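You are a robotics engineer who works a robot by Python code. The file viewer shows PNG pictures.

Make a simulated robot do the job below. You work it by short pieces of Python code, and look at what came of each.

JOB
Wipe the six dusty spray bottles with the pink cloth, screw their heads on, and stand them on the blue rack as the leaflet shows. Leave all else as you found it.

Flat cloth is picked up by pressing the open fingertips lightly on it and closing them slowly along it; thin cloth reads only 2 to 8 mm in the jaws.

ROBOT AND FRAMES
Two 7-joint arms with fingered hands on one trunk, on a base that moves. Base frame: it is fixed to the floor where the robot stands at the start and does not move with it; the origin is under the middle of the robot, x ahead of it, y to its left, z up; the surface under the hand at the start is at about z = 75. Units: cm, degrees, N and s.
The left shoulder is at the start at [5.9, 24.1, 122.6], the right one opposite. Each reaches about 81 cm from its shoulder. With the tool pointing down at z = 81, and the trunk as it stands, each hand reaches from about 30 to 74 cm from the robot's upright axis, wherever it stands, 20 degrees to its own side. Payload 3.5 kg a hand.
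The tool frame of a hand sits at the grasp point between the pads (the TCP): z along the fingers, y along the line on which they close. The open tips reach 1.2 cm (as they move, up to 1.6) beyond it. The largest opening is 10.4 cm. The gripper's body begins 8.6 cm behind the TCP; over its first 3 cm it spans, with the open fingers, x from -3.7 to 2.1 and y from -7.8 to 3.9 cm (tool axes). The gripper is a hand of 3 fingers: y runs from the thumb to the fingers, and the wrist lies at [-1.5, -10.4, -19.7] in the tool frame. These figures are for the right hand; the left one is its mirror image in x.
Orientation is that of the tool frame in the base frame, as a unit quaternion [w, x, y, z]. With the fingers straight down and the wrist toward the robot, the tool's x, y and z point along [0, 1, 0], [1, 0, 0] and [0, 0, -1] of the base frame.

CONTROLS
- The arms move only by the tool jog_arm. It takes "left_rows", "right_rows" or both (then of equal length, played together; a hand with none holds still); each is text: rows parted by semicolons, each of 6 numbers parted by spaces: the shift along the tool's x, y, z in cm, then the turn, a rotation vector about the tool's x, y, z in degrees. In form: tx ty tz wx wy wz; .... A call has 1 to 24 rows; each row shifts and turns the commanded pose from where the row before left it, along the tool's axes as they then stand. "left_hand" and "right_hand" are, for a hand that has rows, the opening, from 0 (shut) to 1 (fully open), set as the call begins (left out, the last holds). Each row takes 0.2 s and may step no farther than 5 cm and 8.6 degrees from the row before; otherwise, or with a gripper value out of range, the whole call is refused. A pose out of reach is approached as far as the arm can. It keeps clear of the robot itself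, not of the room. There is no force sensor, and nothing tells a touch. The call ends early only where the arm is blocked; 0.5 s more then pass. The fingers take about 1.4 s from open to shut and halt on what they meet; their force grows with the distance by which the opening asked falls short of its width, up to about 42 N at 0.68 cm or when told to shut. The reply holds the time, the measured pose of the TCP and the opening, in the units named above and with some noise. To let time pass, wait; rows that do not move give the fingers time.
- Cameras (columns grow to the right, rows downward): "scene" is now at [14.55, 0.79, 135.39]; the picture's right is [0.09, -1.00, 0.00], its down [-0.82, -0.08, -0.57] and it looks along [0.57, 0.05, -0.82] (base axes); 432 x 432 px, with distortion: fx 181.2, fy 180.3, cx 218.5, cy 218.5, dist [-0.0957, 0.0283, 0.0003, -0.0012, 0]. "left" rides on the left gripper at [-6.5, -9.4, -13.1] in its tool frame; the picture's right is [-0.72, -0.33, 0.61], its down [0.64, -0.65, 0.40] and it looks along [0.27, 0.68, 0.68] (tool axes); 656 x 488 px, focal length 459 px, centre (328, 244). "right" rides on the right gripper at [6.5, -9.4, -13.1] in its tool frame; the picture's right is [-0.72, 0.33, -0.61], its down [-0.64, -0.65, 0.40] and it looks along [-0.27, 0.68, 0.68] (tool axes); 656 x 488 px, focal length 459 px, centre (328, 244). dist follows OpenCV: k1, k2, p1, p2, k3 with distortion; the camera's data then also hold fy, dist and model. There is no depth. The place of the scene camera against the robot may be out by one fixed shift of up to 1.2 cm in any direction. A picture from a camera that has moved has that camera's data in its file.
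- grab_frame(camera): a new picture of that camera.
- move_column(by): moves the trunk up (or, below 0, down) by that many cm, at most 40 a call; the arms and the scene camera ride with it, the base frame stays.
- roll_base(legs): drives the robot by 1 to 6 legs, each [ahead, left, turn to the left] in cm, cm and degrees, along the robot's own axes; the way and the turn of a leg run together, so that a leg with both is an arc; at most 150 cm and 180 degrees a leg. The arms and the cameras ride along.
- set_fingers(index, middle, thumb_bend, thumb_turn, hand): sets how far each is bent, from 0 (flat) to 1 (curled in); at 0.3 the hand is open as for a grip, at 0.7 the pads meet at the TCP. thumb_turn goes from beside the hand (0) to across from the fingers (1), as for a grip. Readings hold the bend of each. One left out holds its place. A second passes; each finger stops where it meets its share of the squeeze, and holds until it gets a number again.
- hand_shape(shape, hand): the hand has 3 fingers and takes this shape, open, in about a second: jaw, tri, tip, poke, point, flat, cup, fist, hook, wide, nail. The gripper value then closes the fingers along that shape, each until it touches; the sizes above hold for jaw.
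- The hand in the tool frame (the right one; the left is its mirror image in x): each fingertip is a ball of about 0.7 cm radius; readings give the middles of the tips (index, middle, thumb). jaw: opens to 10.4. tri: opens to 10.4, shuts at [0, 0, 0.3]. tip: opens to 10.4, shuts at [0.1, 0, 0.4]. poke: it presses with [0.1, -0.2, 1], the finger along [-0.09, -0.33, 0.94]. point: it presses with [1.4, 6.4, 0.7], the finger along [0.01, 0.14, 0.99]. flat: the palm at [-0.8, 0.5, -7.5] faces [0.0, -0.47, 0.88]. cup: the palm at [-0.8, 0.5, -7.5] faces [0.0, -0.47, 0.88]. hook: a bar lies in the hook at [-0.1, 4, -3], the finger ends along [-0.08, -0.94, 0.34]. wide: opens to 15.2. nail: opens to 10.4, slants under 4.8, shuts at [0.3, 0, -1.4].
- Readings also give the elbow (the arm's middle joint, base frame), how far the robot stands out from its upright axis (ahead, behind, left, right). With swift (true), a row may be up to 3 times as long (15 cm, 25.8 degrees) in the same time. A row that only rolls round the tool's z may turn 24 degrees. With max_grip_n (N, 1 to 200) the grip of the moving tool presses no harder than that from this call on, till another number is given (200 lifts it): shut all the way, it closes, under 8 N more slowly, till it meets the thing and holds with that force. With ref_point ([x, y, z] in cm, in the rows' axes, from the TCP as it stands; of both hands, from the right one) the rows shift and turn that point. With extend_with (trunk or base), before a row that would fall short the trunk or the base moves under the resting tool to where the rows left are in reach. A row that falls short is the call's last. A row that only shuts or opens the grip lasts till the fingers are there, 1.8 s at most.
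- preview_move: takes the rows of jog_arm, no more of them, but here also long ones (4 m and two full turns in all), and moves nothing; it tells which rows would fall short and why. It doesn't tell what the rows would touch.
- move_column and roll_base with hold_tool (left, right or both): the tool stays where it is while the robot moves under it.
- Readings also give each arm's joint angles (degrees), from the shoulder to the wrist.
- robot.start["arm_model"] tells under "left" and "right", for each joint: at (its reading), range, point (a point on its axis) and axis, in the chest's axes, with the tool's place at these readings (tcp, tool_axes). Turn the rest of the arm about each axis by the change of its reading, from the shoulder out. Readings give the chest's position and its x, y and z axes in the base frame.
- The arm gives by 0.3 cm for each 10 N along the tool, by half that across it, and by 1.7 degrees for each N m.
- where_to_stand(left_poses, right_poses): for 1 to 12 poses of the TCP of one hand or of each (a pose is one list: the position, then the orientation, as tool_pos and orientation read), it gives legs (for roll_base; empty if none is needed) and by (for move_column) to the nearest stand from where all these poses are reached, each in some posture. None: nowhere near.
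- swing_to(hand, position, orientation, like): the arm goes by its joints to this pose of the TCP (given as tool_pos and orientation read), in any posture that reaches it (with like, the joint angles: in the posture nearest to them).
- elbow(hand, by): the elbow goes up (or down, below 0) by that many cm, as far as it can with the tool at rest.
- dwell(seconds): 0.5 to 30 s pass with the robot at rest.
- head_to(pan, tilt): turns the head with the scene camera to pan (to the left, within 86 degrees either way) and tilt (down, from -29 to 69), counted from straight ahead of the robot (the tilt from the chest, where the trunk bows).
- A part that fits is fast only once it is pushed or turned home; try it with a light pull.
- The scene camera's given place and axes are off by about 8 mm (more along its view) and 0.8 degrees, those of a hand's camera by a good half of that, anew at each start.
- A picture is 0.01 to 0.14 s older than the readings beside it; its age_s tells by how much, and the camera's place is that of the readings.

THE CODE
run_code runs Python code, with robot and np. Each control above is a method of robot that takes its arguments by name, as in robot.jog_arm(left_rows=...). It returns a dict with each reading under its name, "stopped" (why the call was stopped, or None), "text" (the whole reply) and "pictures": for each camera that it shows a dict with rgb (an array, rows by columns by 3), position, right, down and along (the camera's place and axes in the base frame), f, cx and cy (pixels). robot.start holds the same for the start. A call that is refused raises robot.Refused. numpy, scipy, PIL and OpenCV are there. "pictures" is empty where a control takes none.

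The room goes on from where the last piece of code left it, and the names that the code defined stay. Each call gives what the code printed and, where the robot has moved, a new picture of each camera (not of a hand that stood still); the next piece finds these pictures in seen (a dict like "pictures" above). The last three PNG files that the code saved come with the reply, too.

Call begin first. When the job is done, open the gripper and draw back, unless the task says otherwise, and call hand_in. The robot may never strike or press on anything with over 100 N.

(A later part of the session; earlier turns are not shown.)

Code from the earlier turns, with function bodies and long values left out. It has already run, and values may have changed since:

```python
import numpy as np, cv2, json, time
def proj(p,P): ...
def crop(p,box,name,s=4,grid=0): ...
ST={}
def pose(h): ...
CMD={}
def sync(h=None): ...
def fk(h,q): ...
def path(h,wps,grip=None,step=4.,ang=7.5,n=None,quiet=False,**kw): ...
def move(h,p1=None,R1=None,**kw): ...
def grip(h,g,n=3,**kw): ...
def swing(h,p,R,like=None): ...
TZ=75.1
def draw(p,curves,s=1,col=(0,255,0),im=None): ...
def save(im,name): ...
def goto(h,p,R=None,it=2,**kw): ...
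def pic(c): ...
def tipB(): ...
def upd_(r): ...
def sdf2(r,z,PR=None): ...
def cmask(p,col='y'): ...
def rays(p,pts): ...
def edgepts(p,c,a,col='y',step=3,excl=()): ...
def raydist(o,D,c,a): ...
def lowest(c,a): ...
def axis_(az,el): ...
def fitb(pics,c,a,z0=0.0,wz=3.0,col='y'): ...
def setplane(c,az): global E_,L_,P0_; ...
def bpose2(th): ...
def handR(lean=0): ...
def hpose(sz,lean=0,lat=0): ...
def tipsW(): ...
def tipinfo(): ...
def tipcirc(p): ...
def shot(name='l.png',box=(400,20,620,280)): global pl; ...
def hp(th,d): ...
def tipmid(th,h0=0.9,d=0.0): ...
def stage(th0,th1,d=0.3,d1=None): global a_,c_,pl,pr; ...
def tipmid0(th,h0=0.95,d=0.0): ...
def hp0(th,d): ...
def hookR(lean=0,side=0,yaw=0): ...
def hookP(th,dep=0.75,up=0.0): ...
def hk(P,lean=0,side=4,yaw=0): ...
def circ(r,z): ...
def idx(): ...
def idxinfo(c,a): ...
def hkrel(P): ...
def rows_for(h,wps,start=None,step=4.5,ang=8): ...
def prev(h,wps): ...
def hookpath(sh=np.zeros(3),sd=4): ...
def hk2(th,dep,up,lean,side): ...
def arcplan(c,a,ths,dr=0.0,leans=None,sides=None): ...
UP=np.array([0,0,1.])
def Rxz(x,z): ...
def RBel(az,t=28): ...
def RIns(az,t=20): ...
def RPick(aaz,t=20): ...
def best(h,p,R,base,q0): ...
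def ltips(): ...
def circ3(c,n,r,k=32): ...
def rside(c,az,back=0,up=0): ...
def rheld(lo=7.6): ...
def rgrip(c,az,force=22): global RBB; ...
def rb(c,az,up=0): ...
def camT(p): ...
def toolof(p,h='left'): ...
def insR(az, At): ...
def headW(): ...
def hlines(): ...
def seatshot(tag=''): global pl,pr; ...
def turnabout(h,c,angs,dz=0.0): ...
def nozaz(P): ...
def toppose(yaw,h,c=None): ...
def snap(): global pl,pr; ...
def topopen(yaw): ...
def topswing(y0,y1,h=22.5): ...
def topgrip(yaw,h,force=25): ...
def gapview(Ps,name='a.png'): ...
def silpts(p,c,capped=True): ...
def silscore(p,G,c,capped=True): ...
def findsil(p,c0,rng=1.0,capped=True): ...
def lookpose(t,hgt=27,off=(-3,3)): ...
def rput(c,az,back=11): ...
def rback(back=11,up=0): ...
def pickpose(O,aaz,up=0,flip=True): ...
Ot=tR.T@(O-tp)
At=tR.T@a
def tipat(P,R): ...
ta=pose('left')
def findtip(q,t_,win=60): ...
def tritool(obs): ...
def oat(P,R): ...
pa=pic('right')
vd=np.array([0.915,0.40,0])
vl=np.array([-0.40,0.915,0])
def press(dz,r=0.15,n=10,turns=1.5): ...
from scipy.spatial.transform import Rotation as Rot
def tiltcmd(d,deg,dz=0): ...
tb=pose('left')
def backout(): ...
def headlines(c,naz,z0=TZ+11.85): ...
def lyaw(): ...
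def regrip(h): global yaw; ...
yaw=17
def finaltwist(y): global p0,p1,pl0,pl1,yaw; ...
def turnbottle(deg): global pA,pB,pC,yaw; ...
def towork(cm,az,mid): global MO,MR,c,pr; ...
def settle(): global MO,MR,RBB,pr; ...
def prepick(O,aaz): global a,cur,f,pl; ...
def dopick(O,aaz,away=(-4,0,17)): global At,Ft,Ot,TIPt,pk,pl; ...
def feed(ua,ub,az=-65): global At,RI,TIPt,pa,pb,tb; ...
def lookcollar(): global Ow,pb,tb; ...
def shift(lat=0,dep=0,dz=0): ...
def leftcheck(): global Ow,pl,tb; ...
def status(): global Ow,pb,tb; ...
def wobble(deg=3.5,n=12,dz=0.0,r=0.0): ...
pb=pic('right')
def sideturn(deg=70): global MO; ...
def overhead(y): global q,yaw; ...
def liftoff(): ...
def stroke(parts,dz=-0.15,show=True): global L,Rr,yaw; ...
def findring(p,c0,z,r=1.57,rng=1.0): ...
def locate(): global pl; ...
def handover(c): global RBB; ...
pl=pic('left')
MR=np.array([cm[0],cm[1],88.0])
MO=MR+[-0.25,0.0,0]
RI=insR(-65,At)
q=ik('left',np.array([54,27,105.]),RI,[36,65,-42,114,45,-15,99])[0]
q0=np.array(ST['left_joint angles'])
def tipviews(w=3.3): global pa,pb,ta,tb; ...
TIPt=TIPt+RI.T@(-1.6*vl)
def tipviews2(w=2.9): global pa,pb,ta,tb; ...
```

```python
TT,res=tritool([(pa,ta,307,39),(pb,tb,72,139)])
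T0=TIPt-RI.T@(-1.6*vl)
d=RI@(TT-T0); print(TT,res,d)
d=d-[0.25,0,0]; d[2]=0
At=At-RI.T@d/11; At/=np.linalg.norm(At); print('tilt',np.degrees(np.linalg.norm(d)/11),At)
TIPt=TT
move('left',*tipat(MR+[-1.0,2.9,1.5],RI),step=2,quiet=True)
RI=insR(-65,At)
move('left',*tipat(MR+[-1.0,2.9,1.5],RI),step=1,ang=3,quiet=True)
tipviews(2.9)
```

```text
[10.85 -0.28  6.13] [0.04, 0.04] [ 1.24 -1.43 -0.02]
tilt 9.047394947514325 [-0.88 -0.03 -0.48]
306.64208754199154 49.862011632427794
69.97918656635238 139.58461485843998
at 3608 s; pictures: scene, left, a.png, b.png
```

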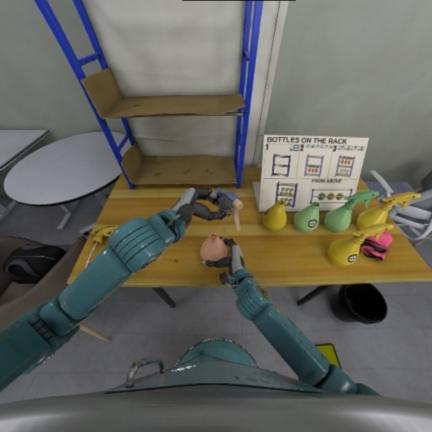

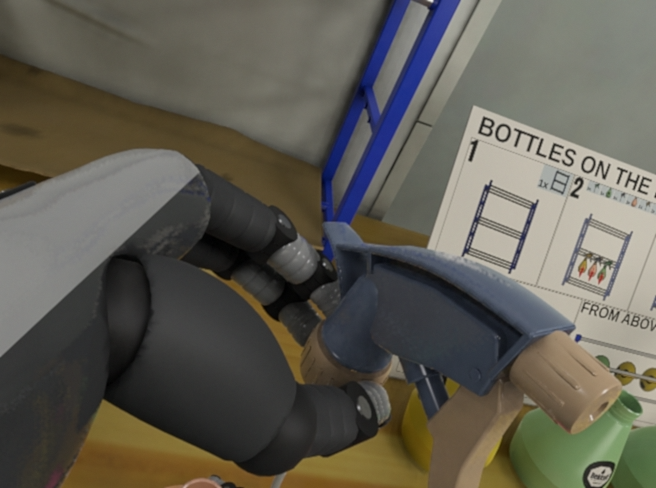

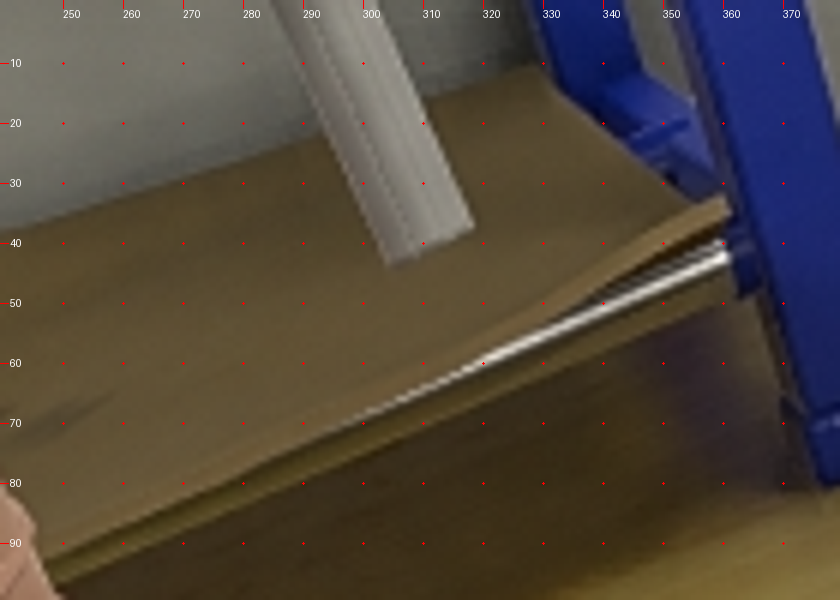

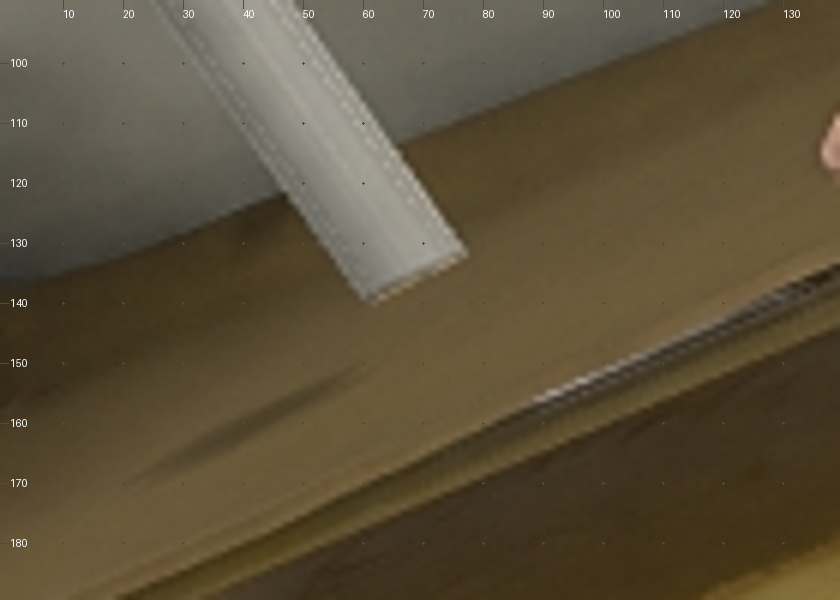

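```python
def feed(ua,ub,az=-65,bias=(0.3,-0.05,0)):
    global TIPt,At,RI,pa,pb,tb
    TT,res=tritool([(pa,ta,*ua),(pb,tb,*ub)])
    d=RI@(TT-TIPt); print(TT,res,d)
    d=d-np.array(bias); d[2]=0
    At=At-RI.T@d/11; At/=np.linalg.norm(At); print('tilt',np.degrees(np.linalg.norm(d)/11))
    TIPt=TT
    p,R=CMD['left']; move('left',p+[0,0,1.6],R,step=2,quiet=True)
    RI=insR(az,At)
    move('left',*tipat(MR+[0,0,1.2],RI),step=1.5,quiet=True); sync('left')
    goto('left',*tipat(MR+[0,0,0.5],RI),it=1,step=1)
    move('left',*tipat(MR+[0,0,-1.0],RI),step=0.8,quiet=True); pa=pic('right')
    move('left',*oat(MO+[0,0,2.0],RI),step=1.2,quiet=True); sync('left')
    goto('left',*oat(MO+[0,0,0.8],RI),it=1,step=0.8)
    lookcollar()
Ot=Ot+[-0.05,0,0.16]
feed((311,41),(69,136),bias=(0,0,0)); leftcheck()
```

```text
[10.68 -0.58  6.12] [0.04, 0.04] [-0.23 -0.2   0.16]
tilt 1.5863859668728126
left goto [ 47.71   7.25 100.95] err [0.12 0.03 0.14] 0.2 q [27.4, 27.1, -41.6, 134.9, 8.5, -65.7, 100.6]
left goto [46.89  7.1  90.03] err [ 0.01  0.13 -0.03] 0.1 q [14.5, 27.9, -44.3, 122.5, -3.7, -44.4, 102.3]
[46.88  6.98 88.77]
[46.88  6.98 88.77]
at 3618 s; pictures: scene, left, a.png, b.png
```

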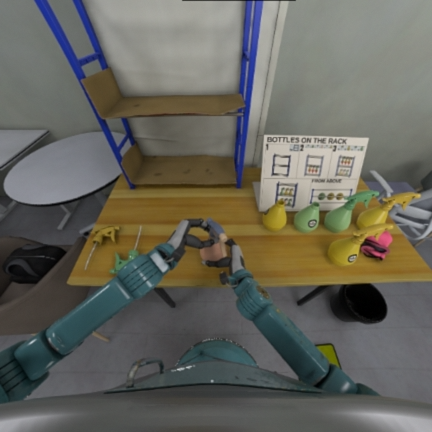

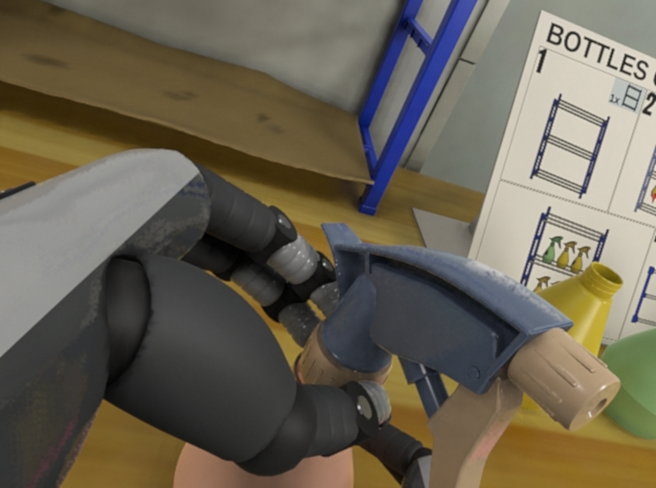

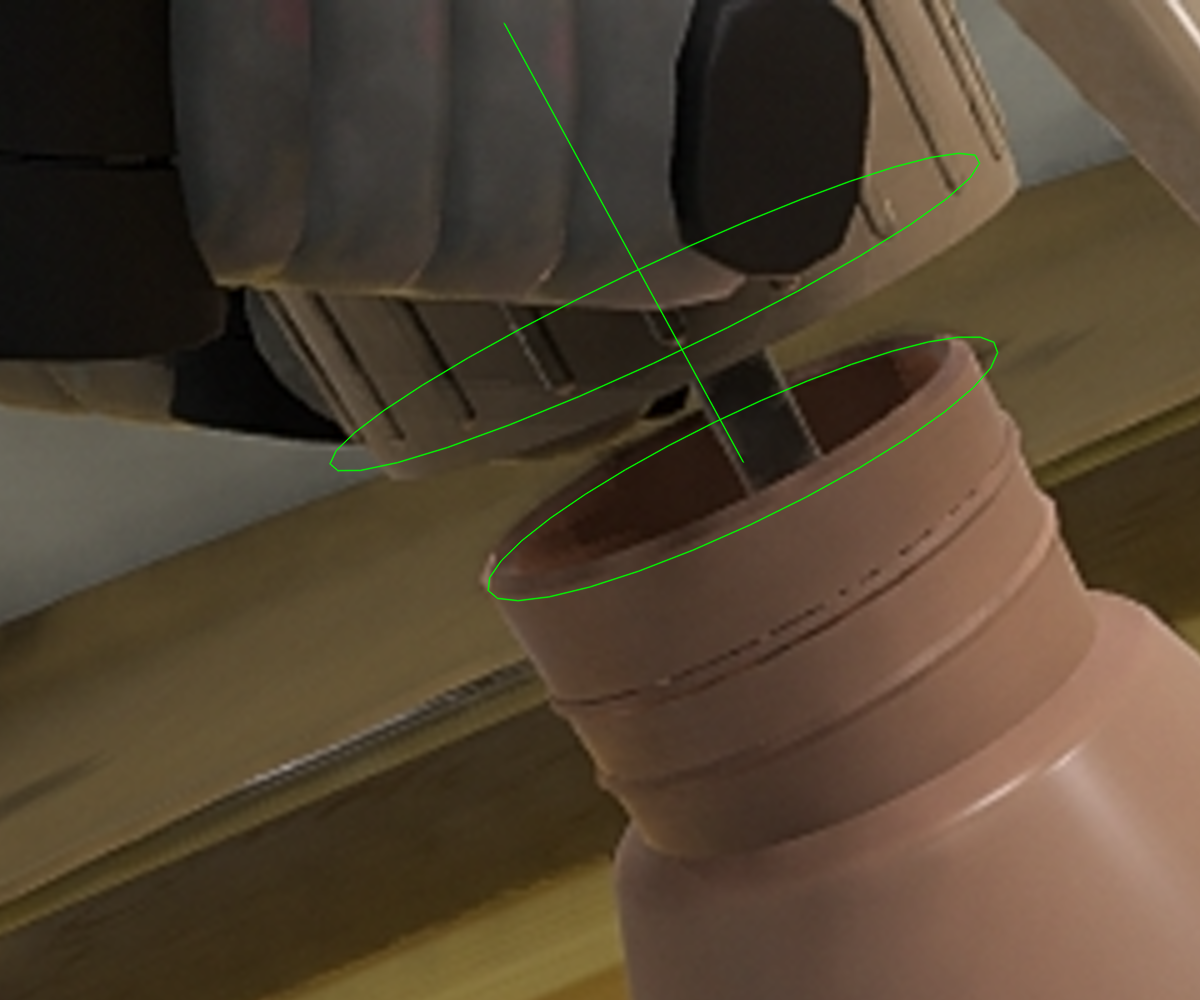

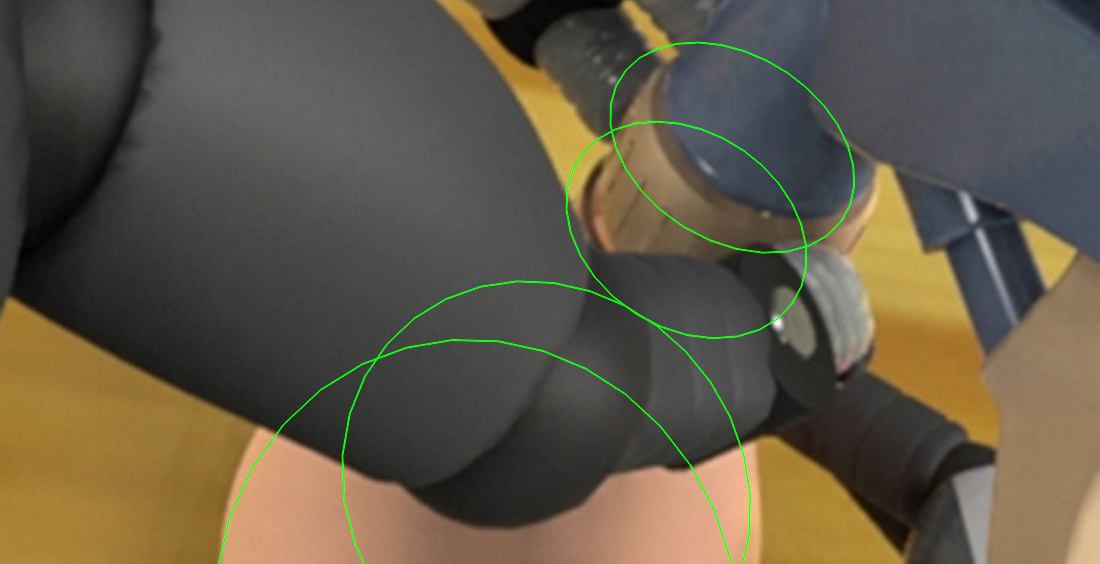

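```python
shift(0.25,0.55); MR=MR+0.6*vd+0.11*vl; lookcollar(); leftcheck()
```

```text
[47.25  7.28 88.73]
[47.25  7.28 88.73]
at 3619 s; pictures: scene, left, a.png, b.png
```

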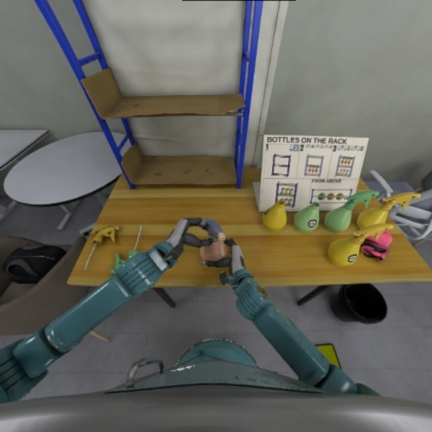

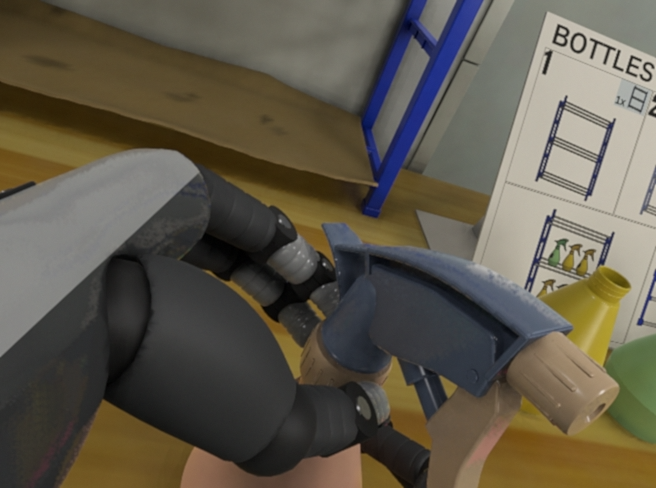

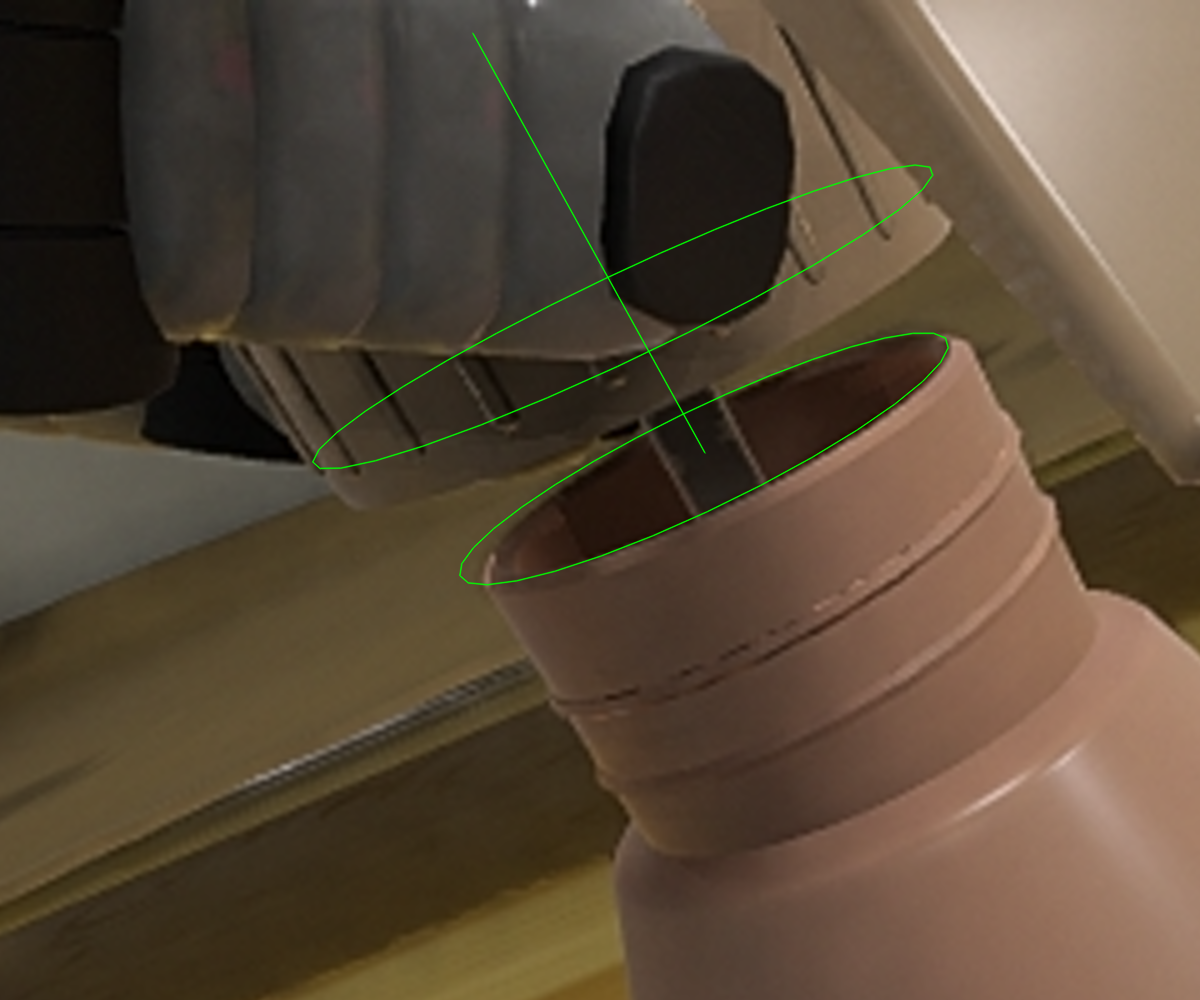

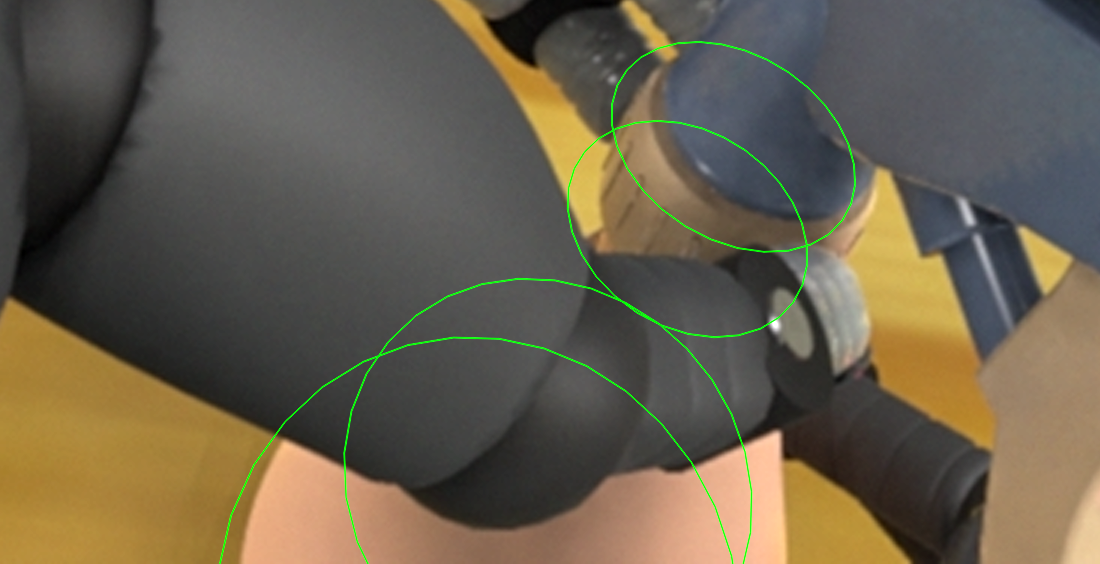

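```python
shift(-0.08,0.12); sync('left'); shift(dz=-0.35)
press(0.8,0.2,n=12,turns=2); status()
if tb[0][2]-CMD['left'][0][2]>0.2:
    wobble(); status()
pb=pic('right'); crop(pb,(40,0,320,240),'a.png',3,10)
```

```text
O [47.4   7.22 88.  ] lag [ 0.02 -0.01  0.35] 2.59
0 [47.38  7.17 87.95]
3 [47.34  7.24 88.01]
6 [47.31  7.35 88.  ]
9 [47.38  7.17 87.96]
12 [47.35  7.16 87.98]
O [47.25  7.16 87.83] lag [-0.13 -0.07  0.18] 2.57
at 3629 s; pictures: scene, left, a.png
```

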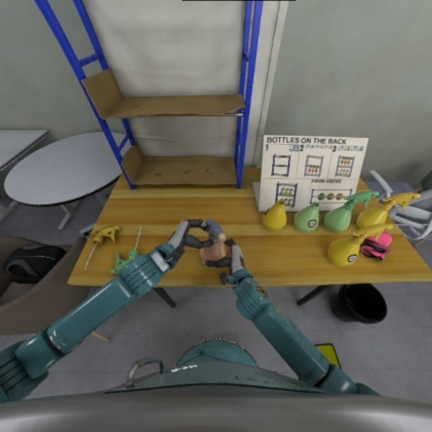

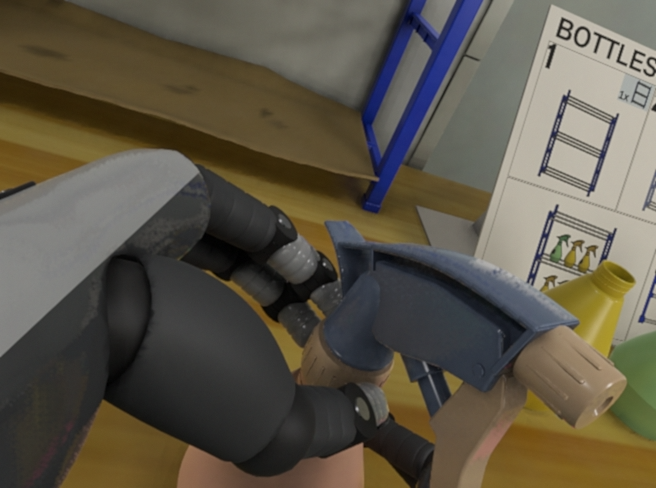

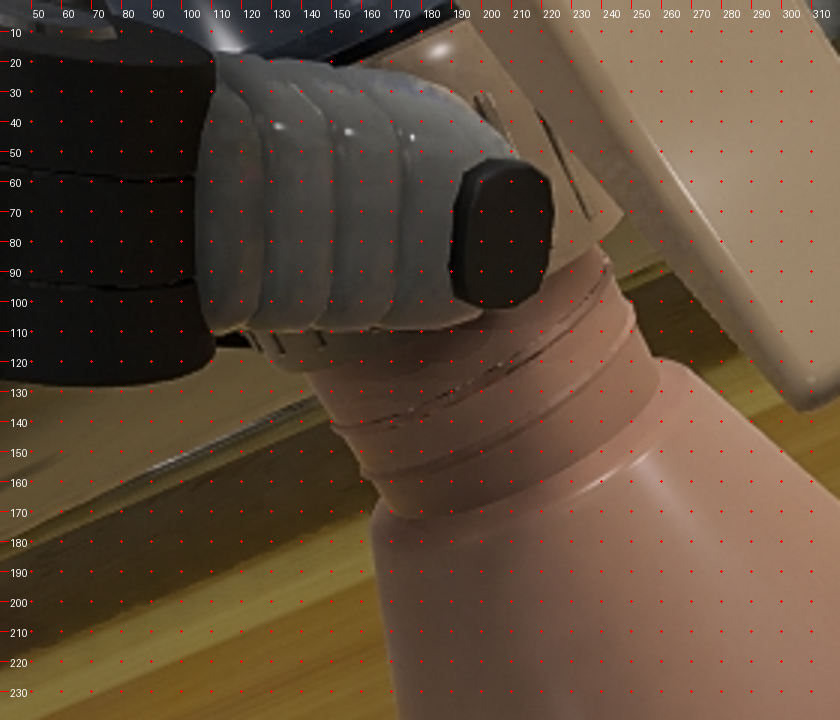

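```python
shift(dz=0.65); sync('left'); shift(0,0.22); 
pb=pic('right'); crop(pb,(90,20,290,180),'b.png',6,10); status()
press(0.75,0.15,n=10,turns=2); status()
pb=pic('right'); crop(pb,(90,20,290,180),'a.png',6,10)
```

```text
O [47.52  7.19 88.17] lag [-0.17 -0.08 -0.07] 2.56
O [47.63  7.23 87.95] lag [-0.06 -0.03  0.46] 2.58
at 3633 s; pictures: scene, b.png, a.png
```

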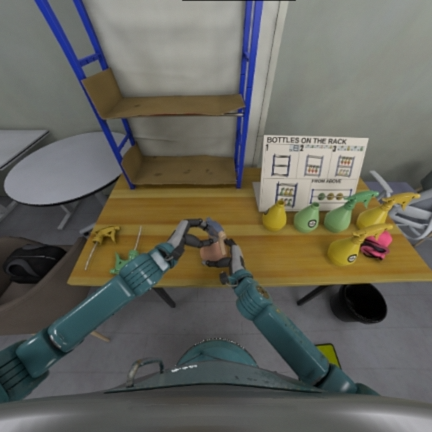

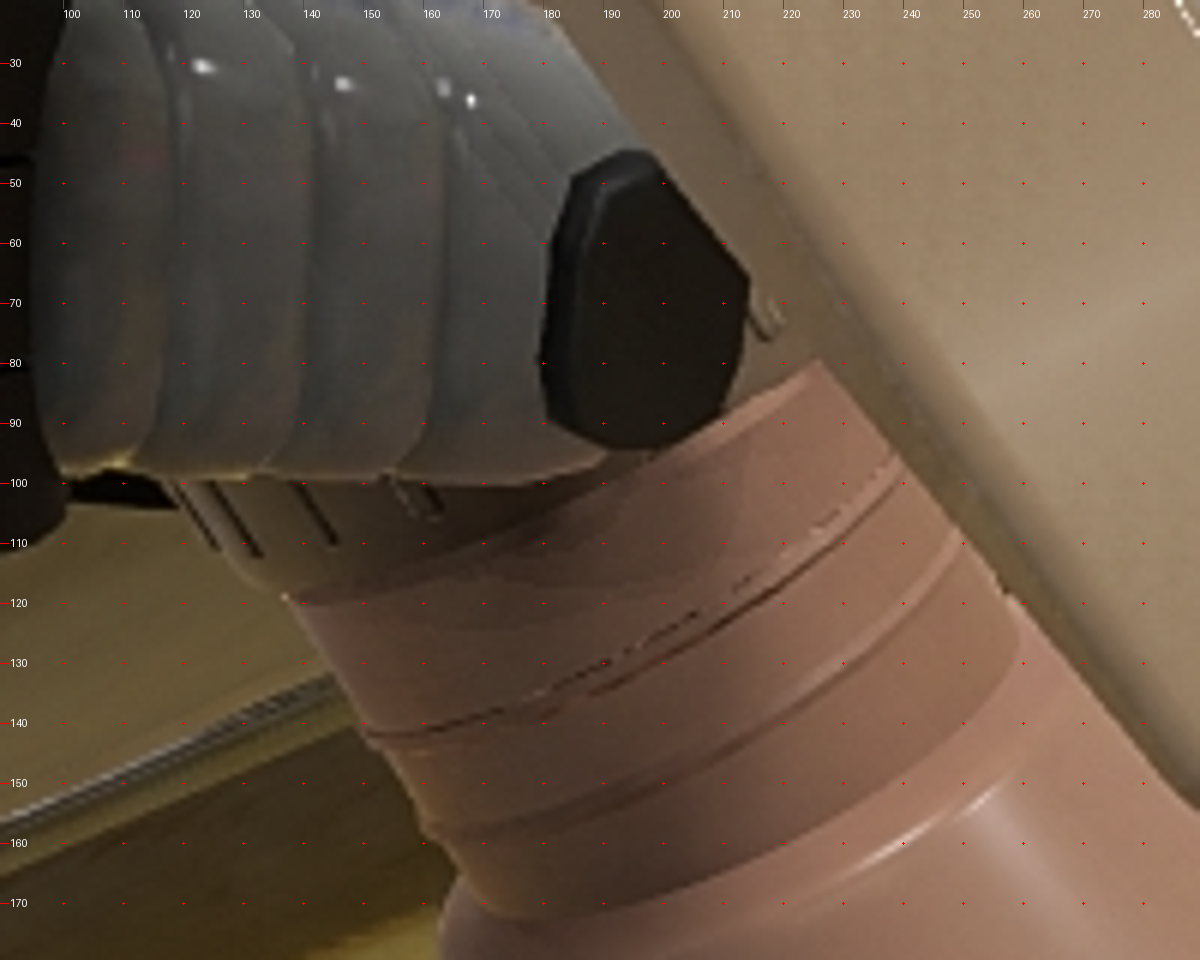

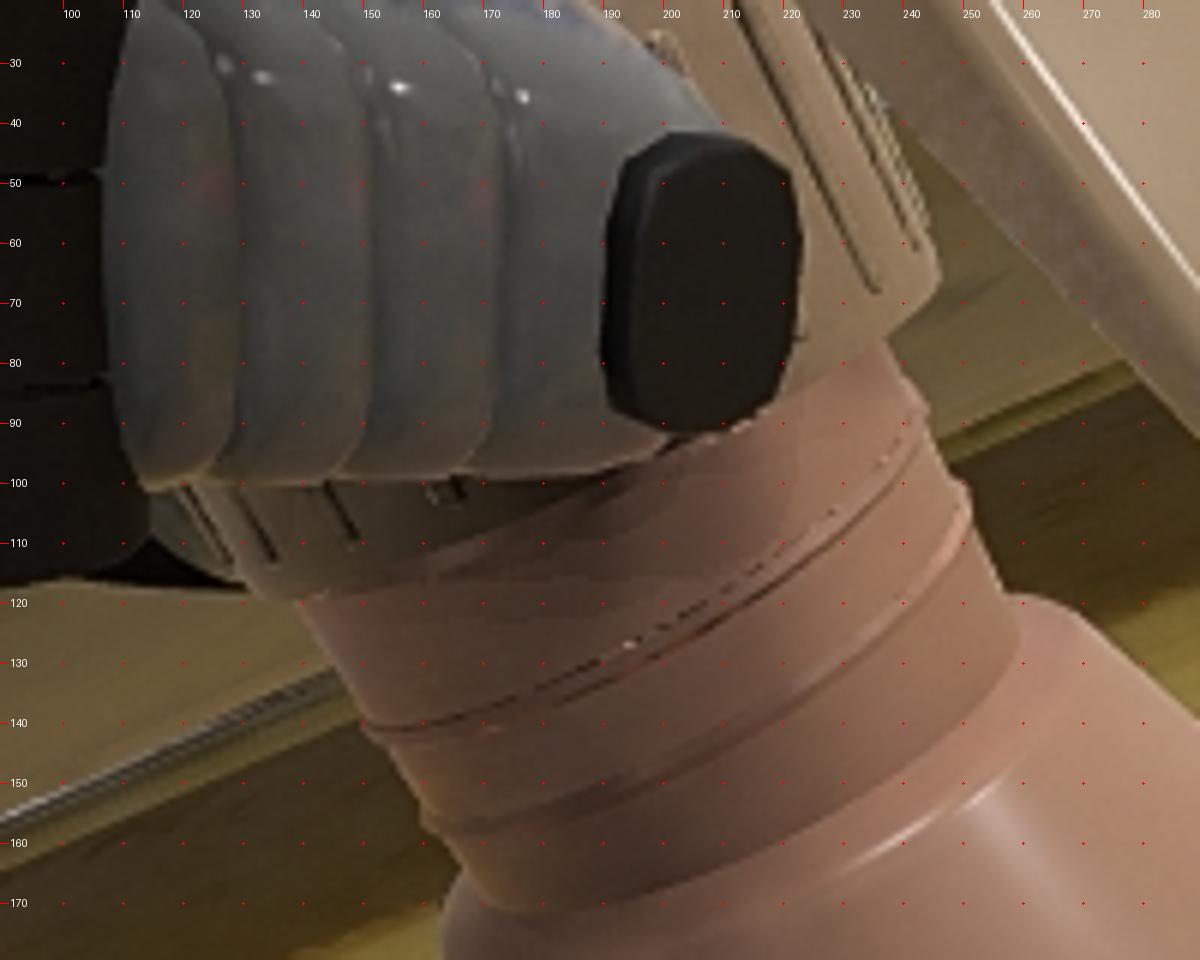

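```python
def dipseat(back=0.5,slide=0.65,tilt=7,down=0.75):
    p,R=CMD['left']; o=p+R@Ot
    def P(dep,dz,t):
        Q=Rot.from_rotvec(np.cross(UP,-vd)*np.radians(t)).as_matrix()
        return o+Q@(p-o)+dep*vd+[0,0,dz],Q@R
    path('left',[P(-back,0.1,tilt/2),P(-back,0.1,tilt)],step=0.5,ang=4,quiet=True); status()
    path('left',[P(-back,-down/2,tilt),P(-back,-down,tilt)],step=0.4,quiet=True); status()
    path('left',[P(-back+slide*s_,-down,tilt) for s_ in (0.2,0.4,0.6,0.8,1.0)],step=0.4,quiet=True); status()
    path('left',[P(-back+slide-0.15*s_,-down-0.15*s_,tilt*(1-s_)) for s_ in (0.25,0.5,0.75,1.0)],step=0.4,quiet=True); status()
shift(dz=0.8); sync('left'); status()
dipseat(0.55,0.65,7,0.75)
pb=pic('right'); crop(pb,(90,20,290,220),'a.png',5,10)
```

```text
O [47.46  7.33 88.24] lag [0. 0. 0.] 2.54
O [47.05  7.02 88.37] lag [ 0.08 -0.09  0.03] 2.54
O [47.03  7.1  87.9 ] lag [0.06 0.   0.41] 2.55
O [47.56  7.33 87.59] lag [ 0.01 -0.04  0.1 ] 2.57
O [47.48  7.19 87.36] lag [ 0.07 -0.12  0.02] 2.56
at 3638 s; pictures: scene, left, a.png
```

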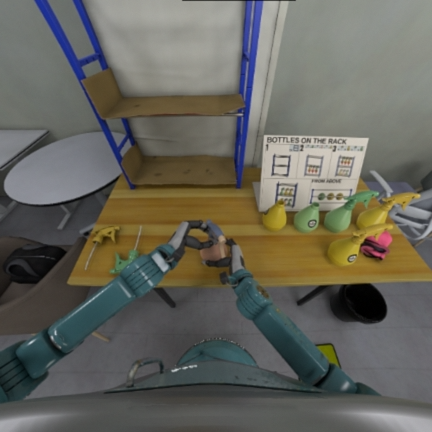

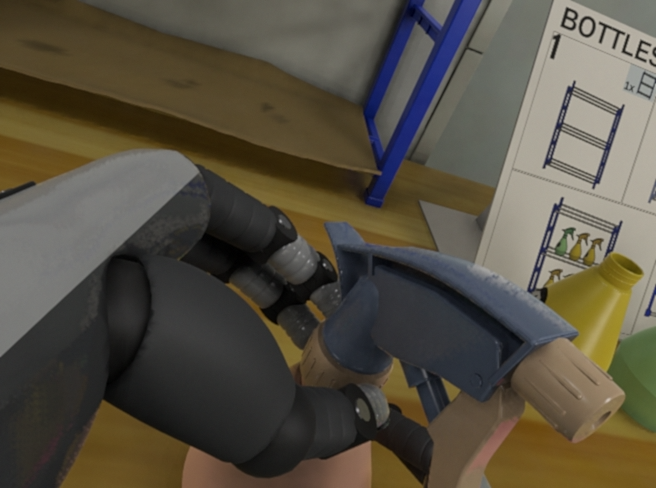

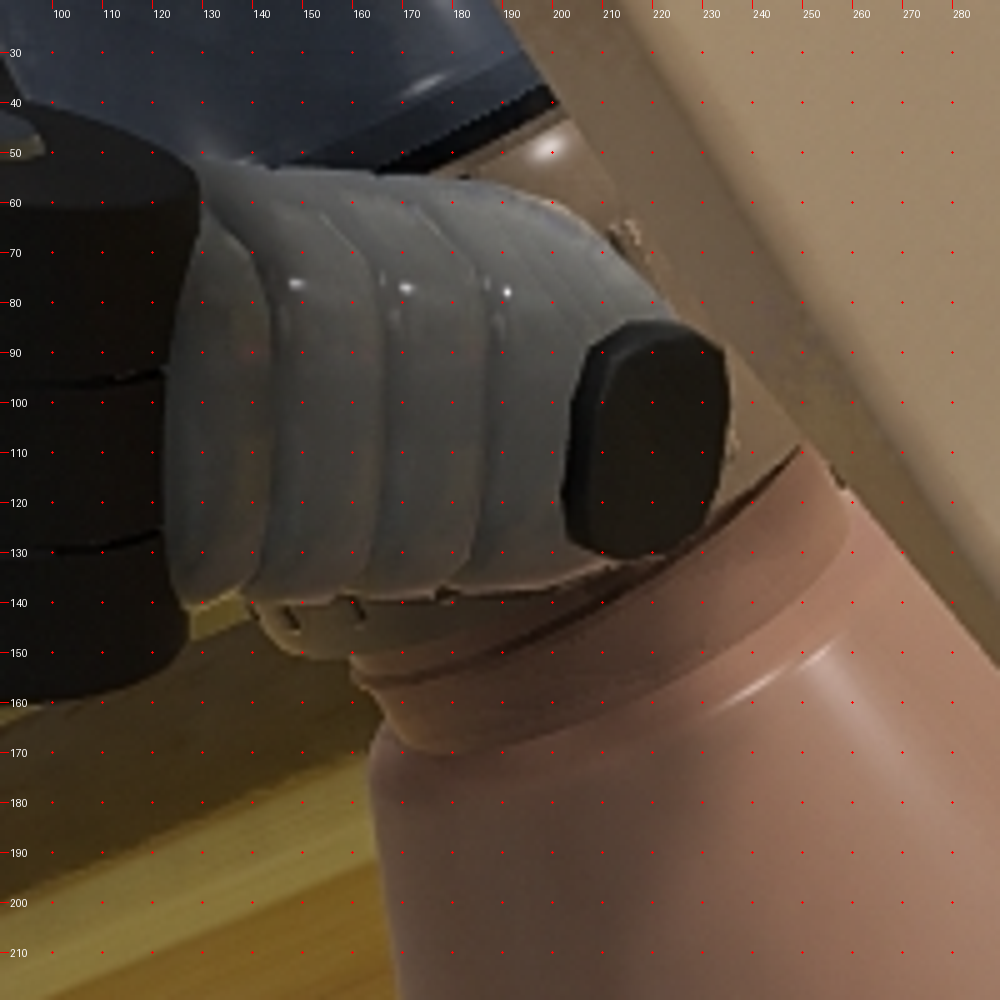

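```python
sync('left'); press(0.65,0.05,n=6,turns=1); status()
pb=pic('right'); crop(pb,(60,0,340,240),'b.png',3,10)
sideturn()
```

```text
O [47.58  7.23 86.97] lag [0.09 0.05 0.26] 2.57
O [47.65  7.23 86.91] lag [ 0.07 -0.01  0.17] 2.55
at 3643 s; pictures: scene, left, b.png, a.png
```

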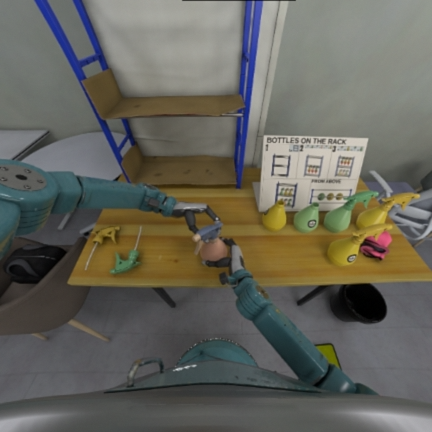

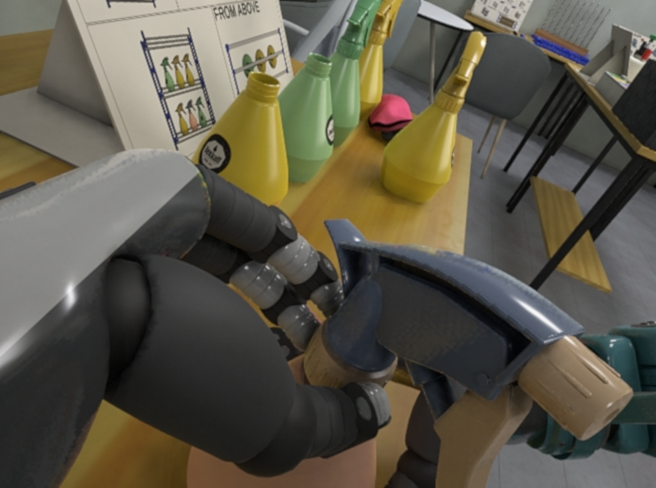

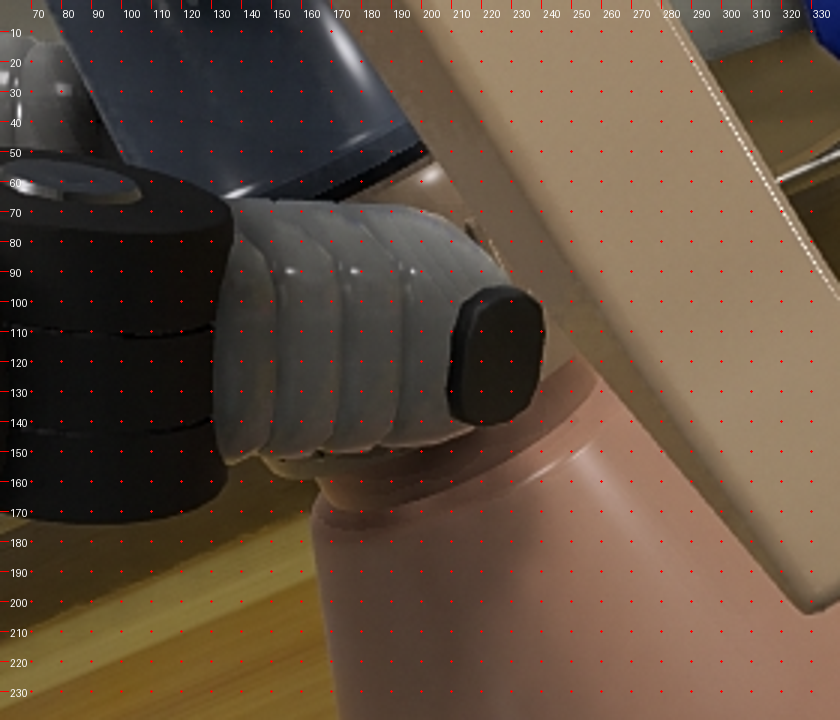

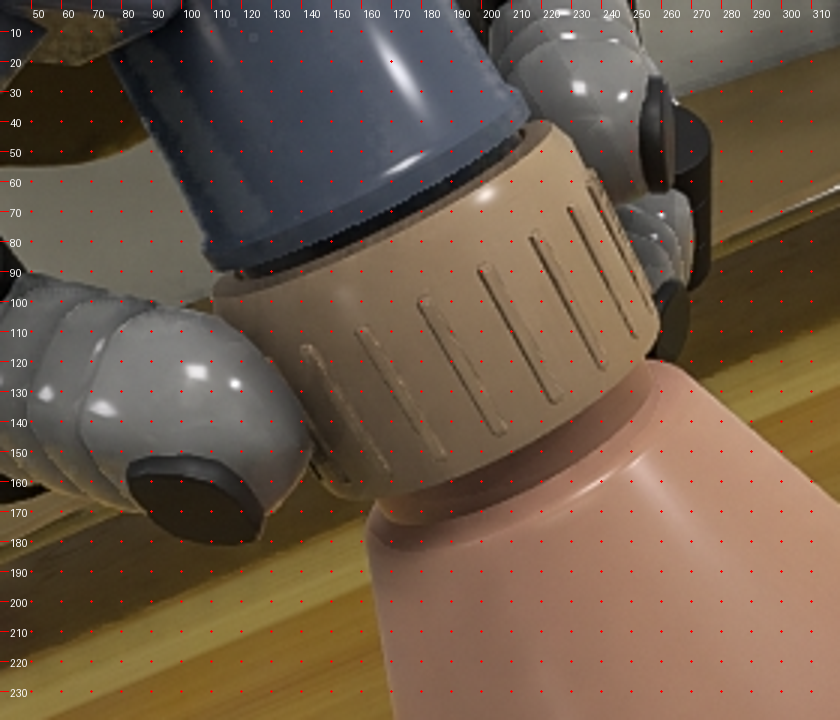

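```python
def locate(z=13.2):
    global pl
    pl=pic('left'); tp,tR=pose('left'); cg,s=findring(pl,MO,TZ+z,1.5,0.8)
    cg=cg+tR@[-0.23,-0.33,0]; print('collar',cg,round(float(s),1),tR.T@(cg-tp)); return np.array([cg[0],cg[1],88.0]),s
def topgrip2(h,z,force=25):
    global MO
    sync('left'); move('left',*toppose(yaw,h+3),step=2.2,quiet=True); goto('left',*toppose(yaw,h),it=1,step=1.2)
    m,s=locate(z)
    if s>10 and np.linalg.norm(m-MO)<0.7:
        MO=m; sync('left'); move('left',*toppose(yaw,h),step=0.5,quiet=True)
    grip('left',0.0,n=5,max_grip_n=force)
backout()
MO=np.array([47.4,7.1,88.0])
overhead(45)
pl=pic('left'); save(np.array(draw(pl,headlines(MO,135),s=1.5)),'b.png')
topgrip2(13.1,13.55)
stroke([50,50,50,50])
```

```text
left gap 5.19 tips [[-0.55, 3.27, 0.43], [1.1, 3.31, 0.42], [-0.04, -3.38, 0.34]] bend [0.5, 0.5, 0.5, 1.0]
0.0 [ 50.  13. 108.] | 0.12 [ 55.   5. 111.] | 0.25 [ 59.  -0. 114.] | 0.38 [ 62.  -5. 115.] | 0.5 [ 63.  -7. 115.] | 0.62 [ 62.  -8. 112.] | 0.75 [ 58.  -7. 109.] | 0.88 [ 53.  -4. 106.] | 1.0 [ 46.   1. 105.] | 
left swung to [ 47.5    6.97 105.08] (array([-0.04,  0.01, -0.02]), np.float64(0.17628363223778118)) [122.5, 2.8, -106.0, 101.5, 84.9, -96.5, 132.0]
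left goto [47.49  7.05 88.15] err [-0.05  0.09 -0.05] 0.2 q [100.1, -1.3, -117.0, 96.7, 64.8, -91.0, 141.3]
collar [47.33  6.9  88.65] 7.0 [ 0.01 -0.22 -0.5 ]
left gap 1.98 tips [[-0.49, 1.75, 0.4], [1.1, 1.47, 0.44], [0.0, -2.34, 0.33]] bend [0.63, 0.64, 0.58, 1.0]
[47.51  7.   88.12] -5.1 1.88 8.92 [98.7, 16.2, -116.8, 112.1, 40.5, -67.7, 102.0]
[47.39  7.02 88.21] -55.2 1.86 8.92 [110.3, 19.3, -132.2, 105.3, 58.1, -18.1, 48.5]
[47.38  7.04 88.17] -104.7 1.93 8.91 [78.4, 22.0, -85.6, 80.7, 106.0, -63.9, -62.4]
[47.44  7.21 88.21] -154.7 1.94 8.91 [81.6, 1.5, -86.9, 49.7, 110.4, -97.2, -113.5]
at 3670 s; pictures: scene, left, b.png, a.png
```

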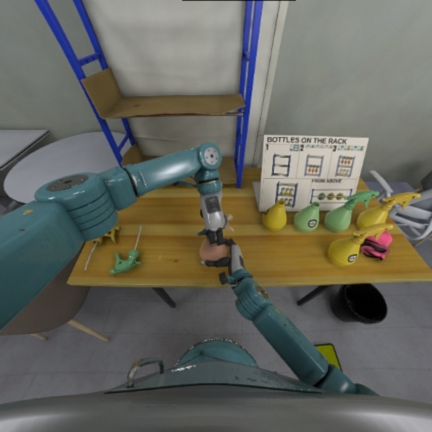

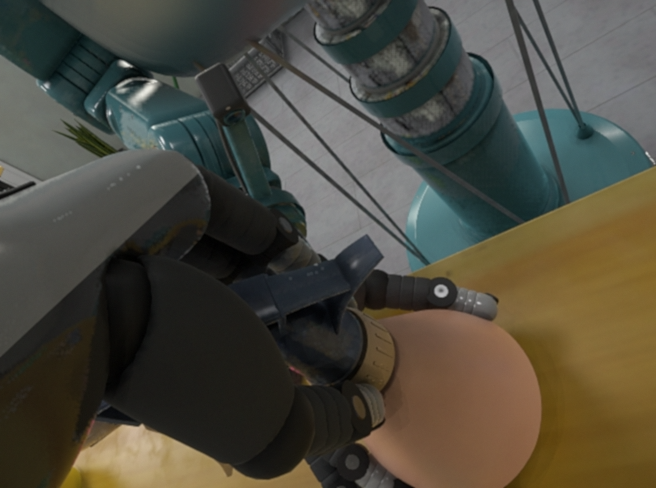

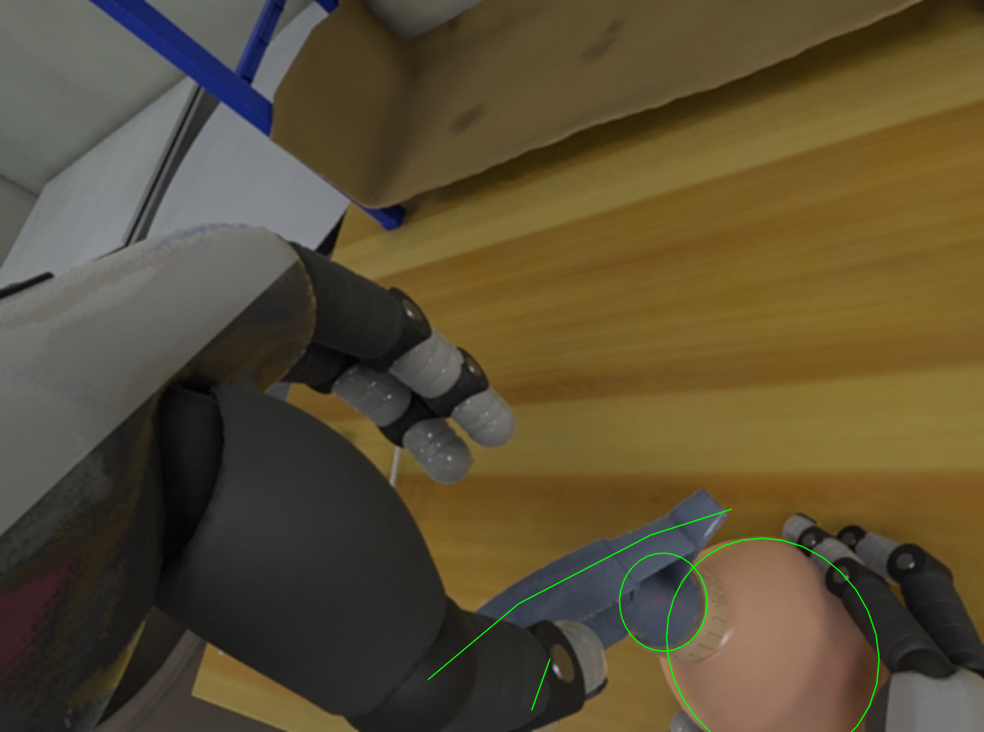

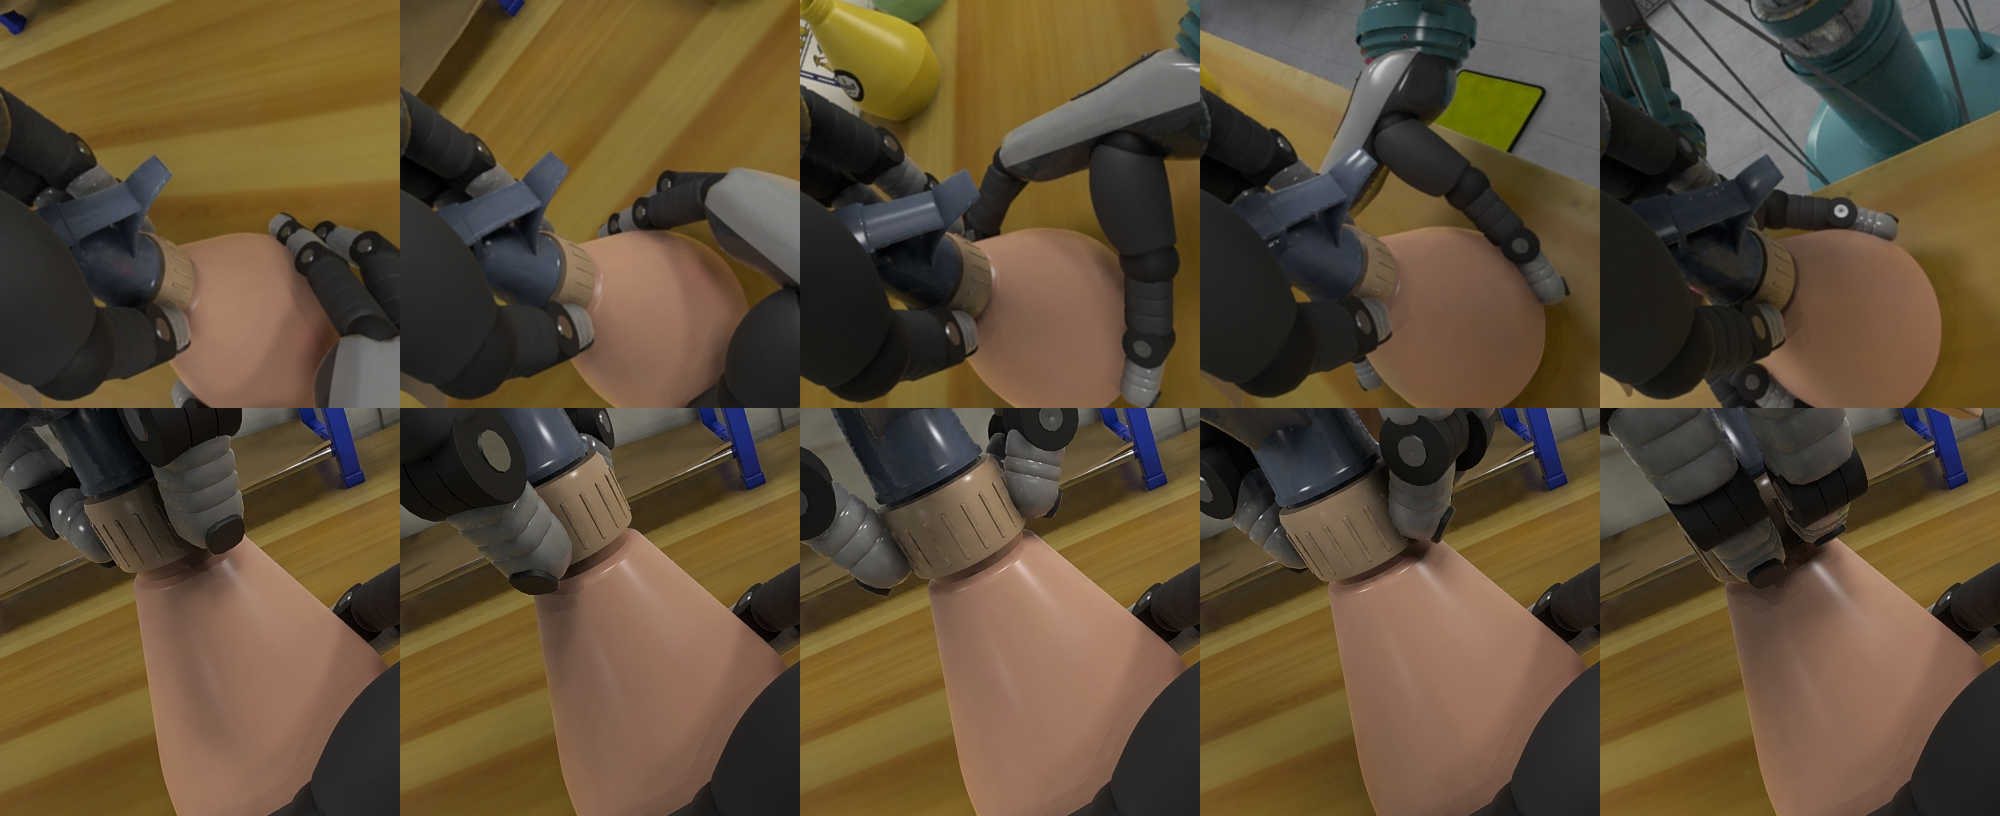

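```python
MO=np.array([47.35,7.0,88.0])
liftoff(); overhead(25); topgrip2(13.05,13.4)
stroke([30,50,50,50],dz=-0.12)
```

```text
left gap 5.24 tips [[-0.62, 3.33, 0.34], [1.11, 3.28, 0.38], [0.01, -3.38, 0.3]] bend [0.5, 0.5, 0.5, 1.0]
0.0 [ 46.   1. 106.] | 0.12 [ 45.   3. 106.] | 0.25 [ 44.   4. 106.] | 0.38 [ 44.   5. 106.] | 0.5 [ 43.   5. 106.] | 0.62 [ 43.   4. 106.] | 0.75 [ 44.   3. 105.] | 0.88 [ 45.   2. 105.] | 1.0 [ 46.   1. 105.] | 
left swung to [ 47.42   6.84 105.08] (array([-0.01,  0.02, -0.02]), np.float64(0.358085511551714)) [117.7, 10.3, -100.4, 110.2, 73.1, -93.7, 116.6]
left goto [47.32  6.9  88.14] err [-0.11  0.08 -0.01] 0.3 q [99.5, 5.2, -116.7, 105.4, 52.8, -84.9, 127.9]
collar [47.3   6.95 88.5 ] 2.7 [ 0.06  0.   -0.36]
left gap 2.46 tips [[-0.57, 1.72, 0.37], [1.13, 1.77, 0.35], [-0.14, -2.18, 0.33]] bend [0.62, 0.62, 0.59, 1.0]
[47.19  6.75 88.18] -5.1 2.43 8.93 [98.6, 16.2, -116.8, 113.1, 39.6, -68.3, 103.0]
[47.3   6.88 88.18] -55.2 2.29 8.93 [111.2, 18.8, -133.1, 106.2, 54.6, -17.6, 52.7]
[47.15  6.93 88.15] -104.9 2.41 8.92 [109.1, 10.2, -136.7, 81.1, -13.4, 38.9, 85.5]
[47.19  7.16 87.95] -154.8 2.39 8.92 [95.2, -1.4, -119.2, 50.7, -38.3, 84.2, 57.9]
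at 3695 s; pictures: scene, left, a.png
```

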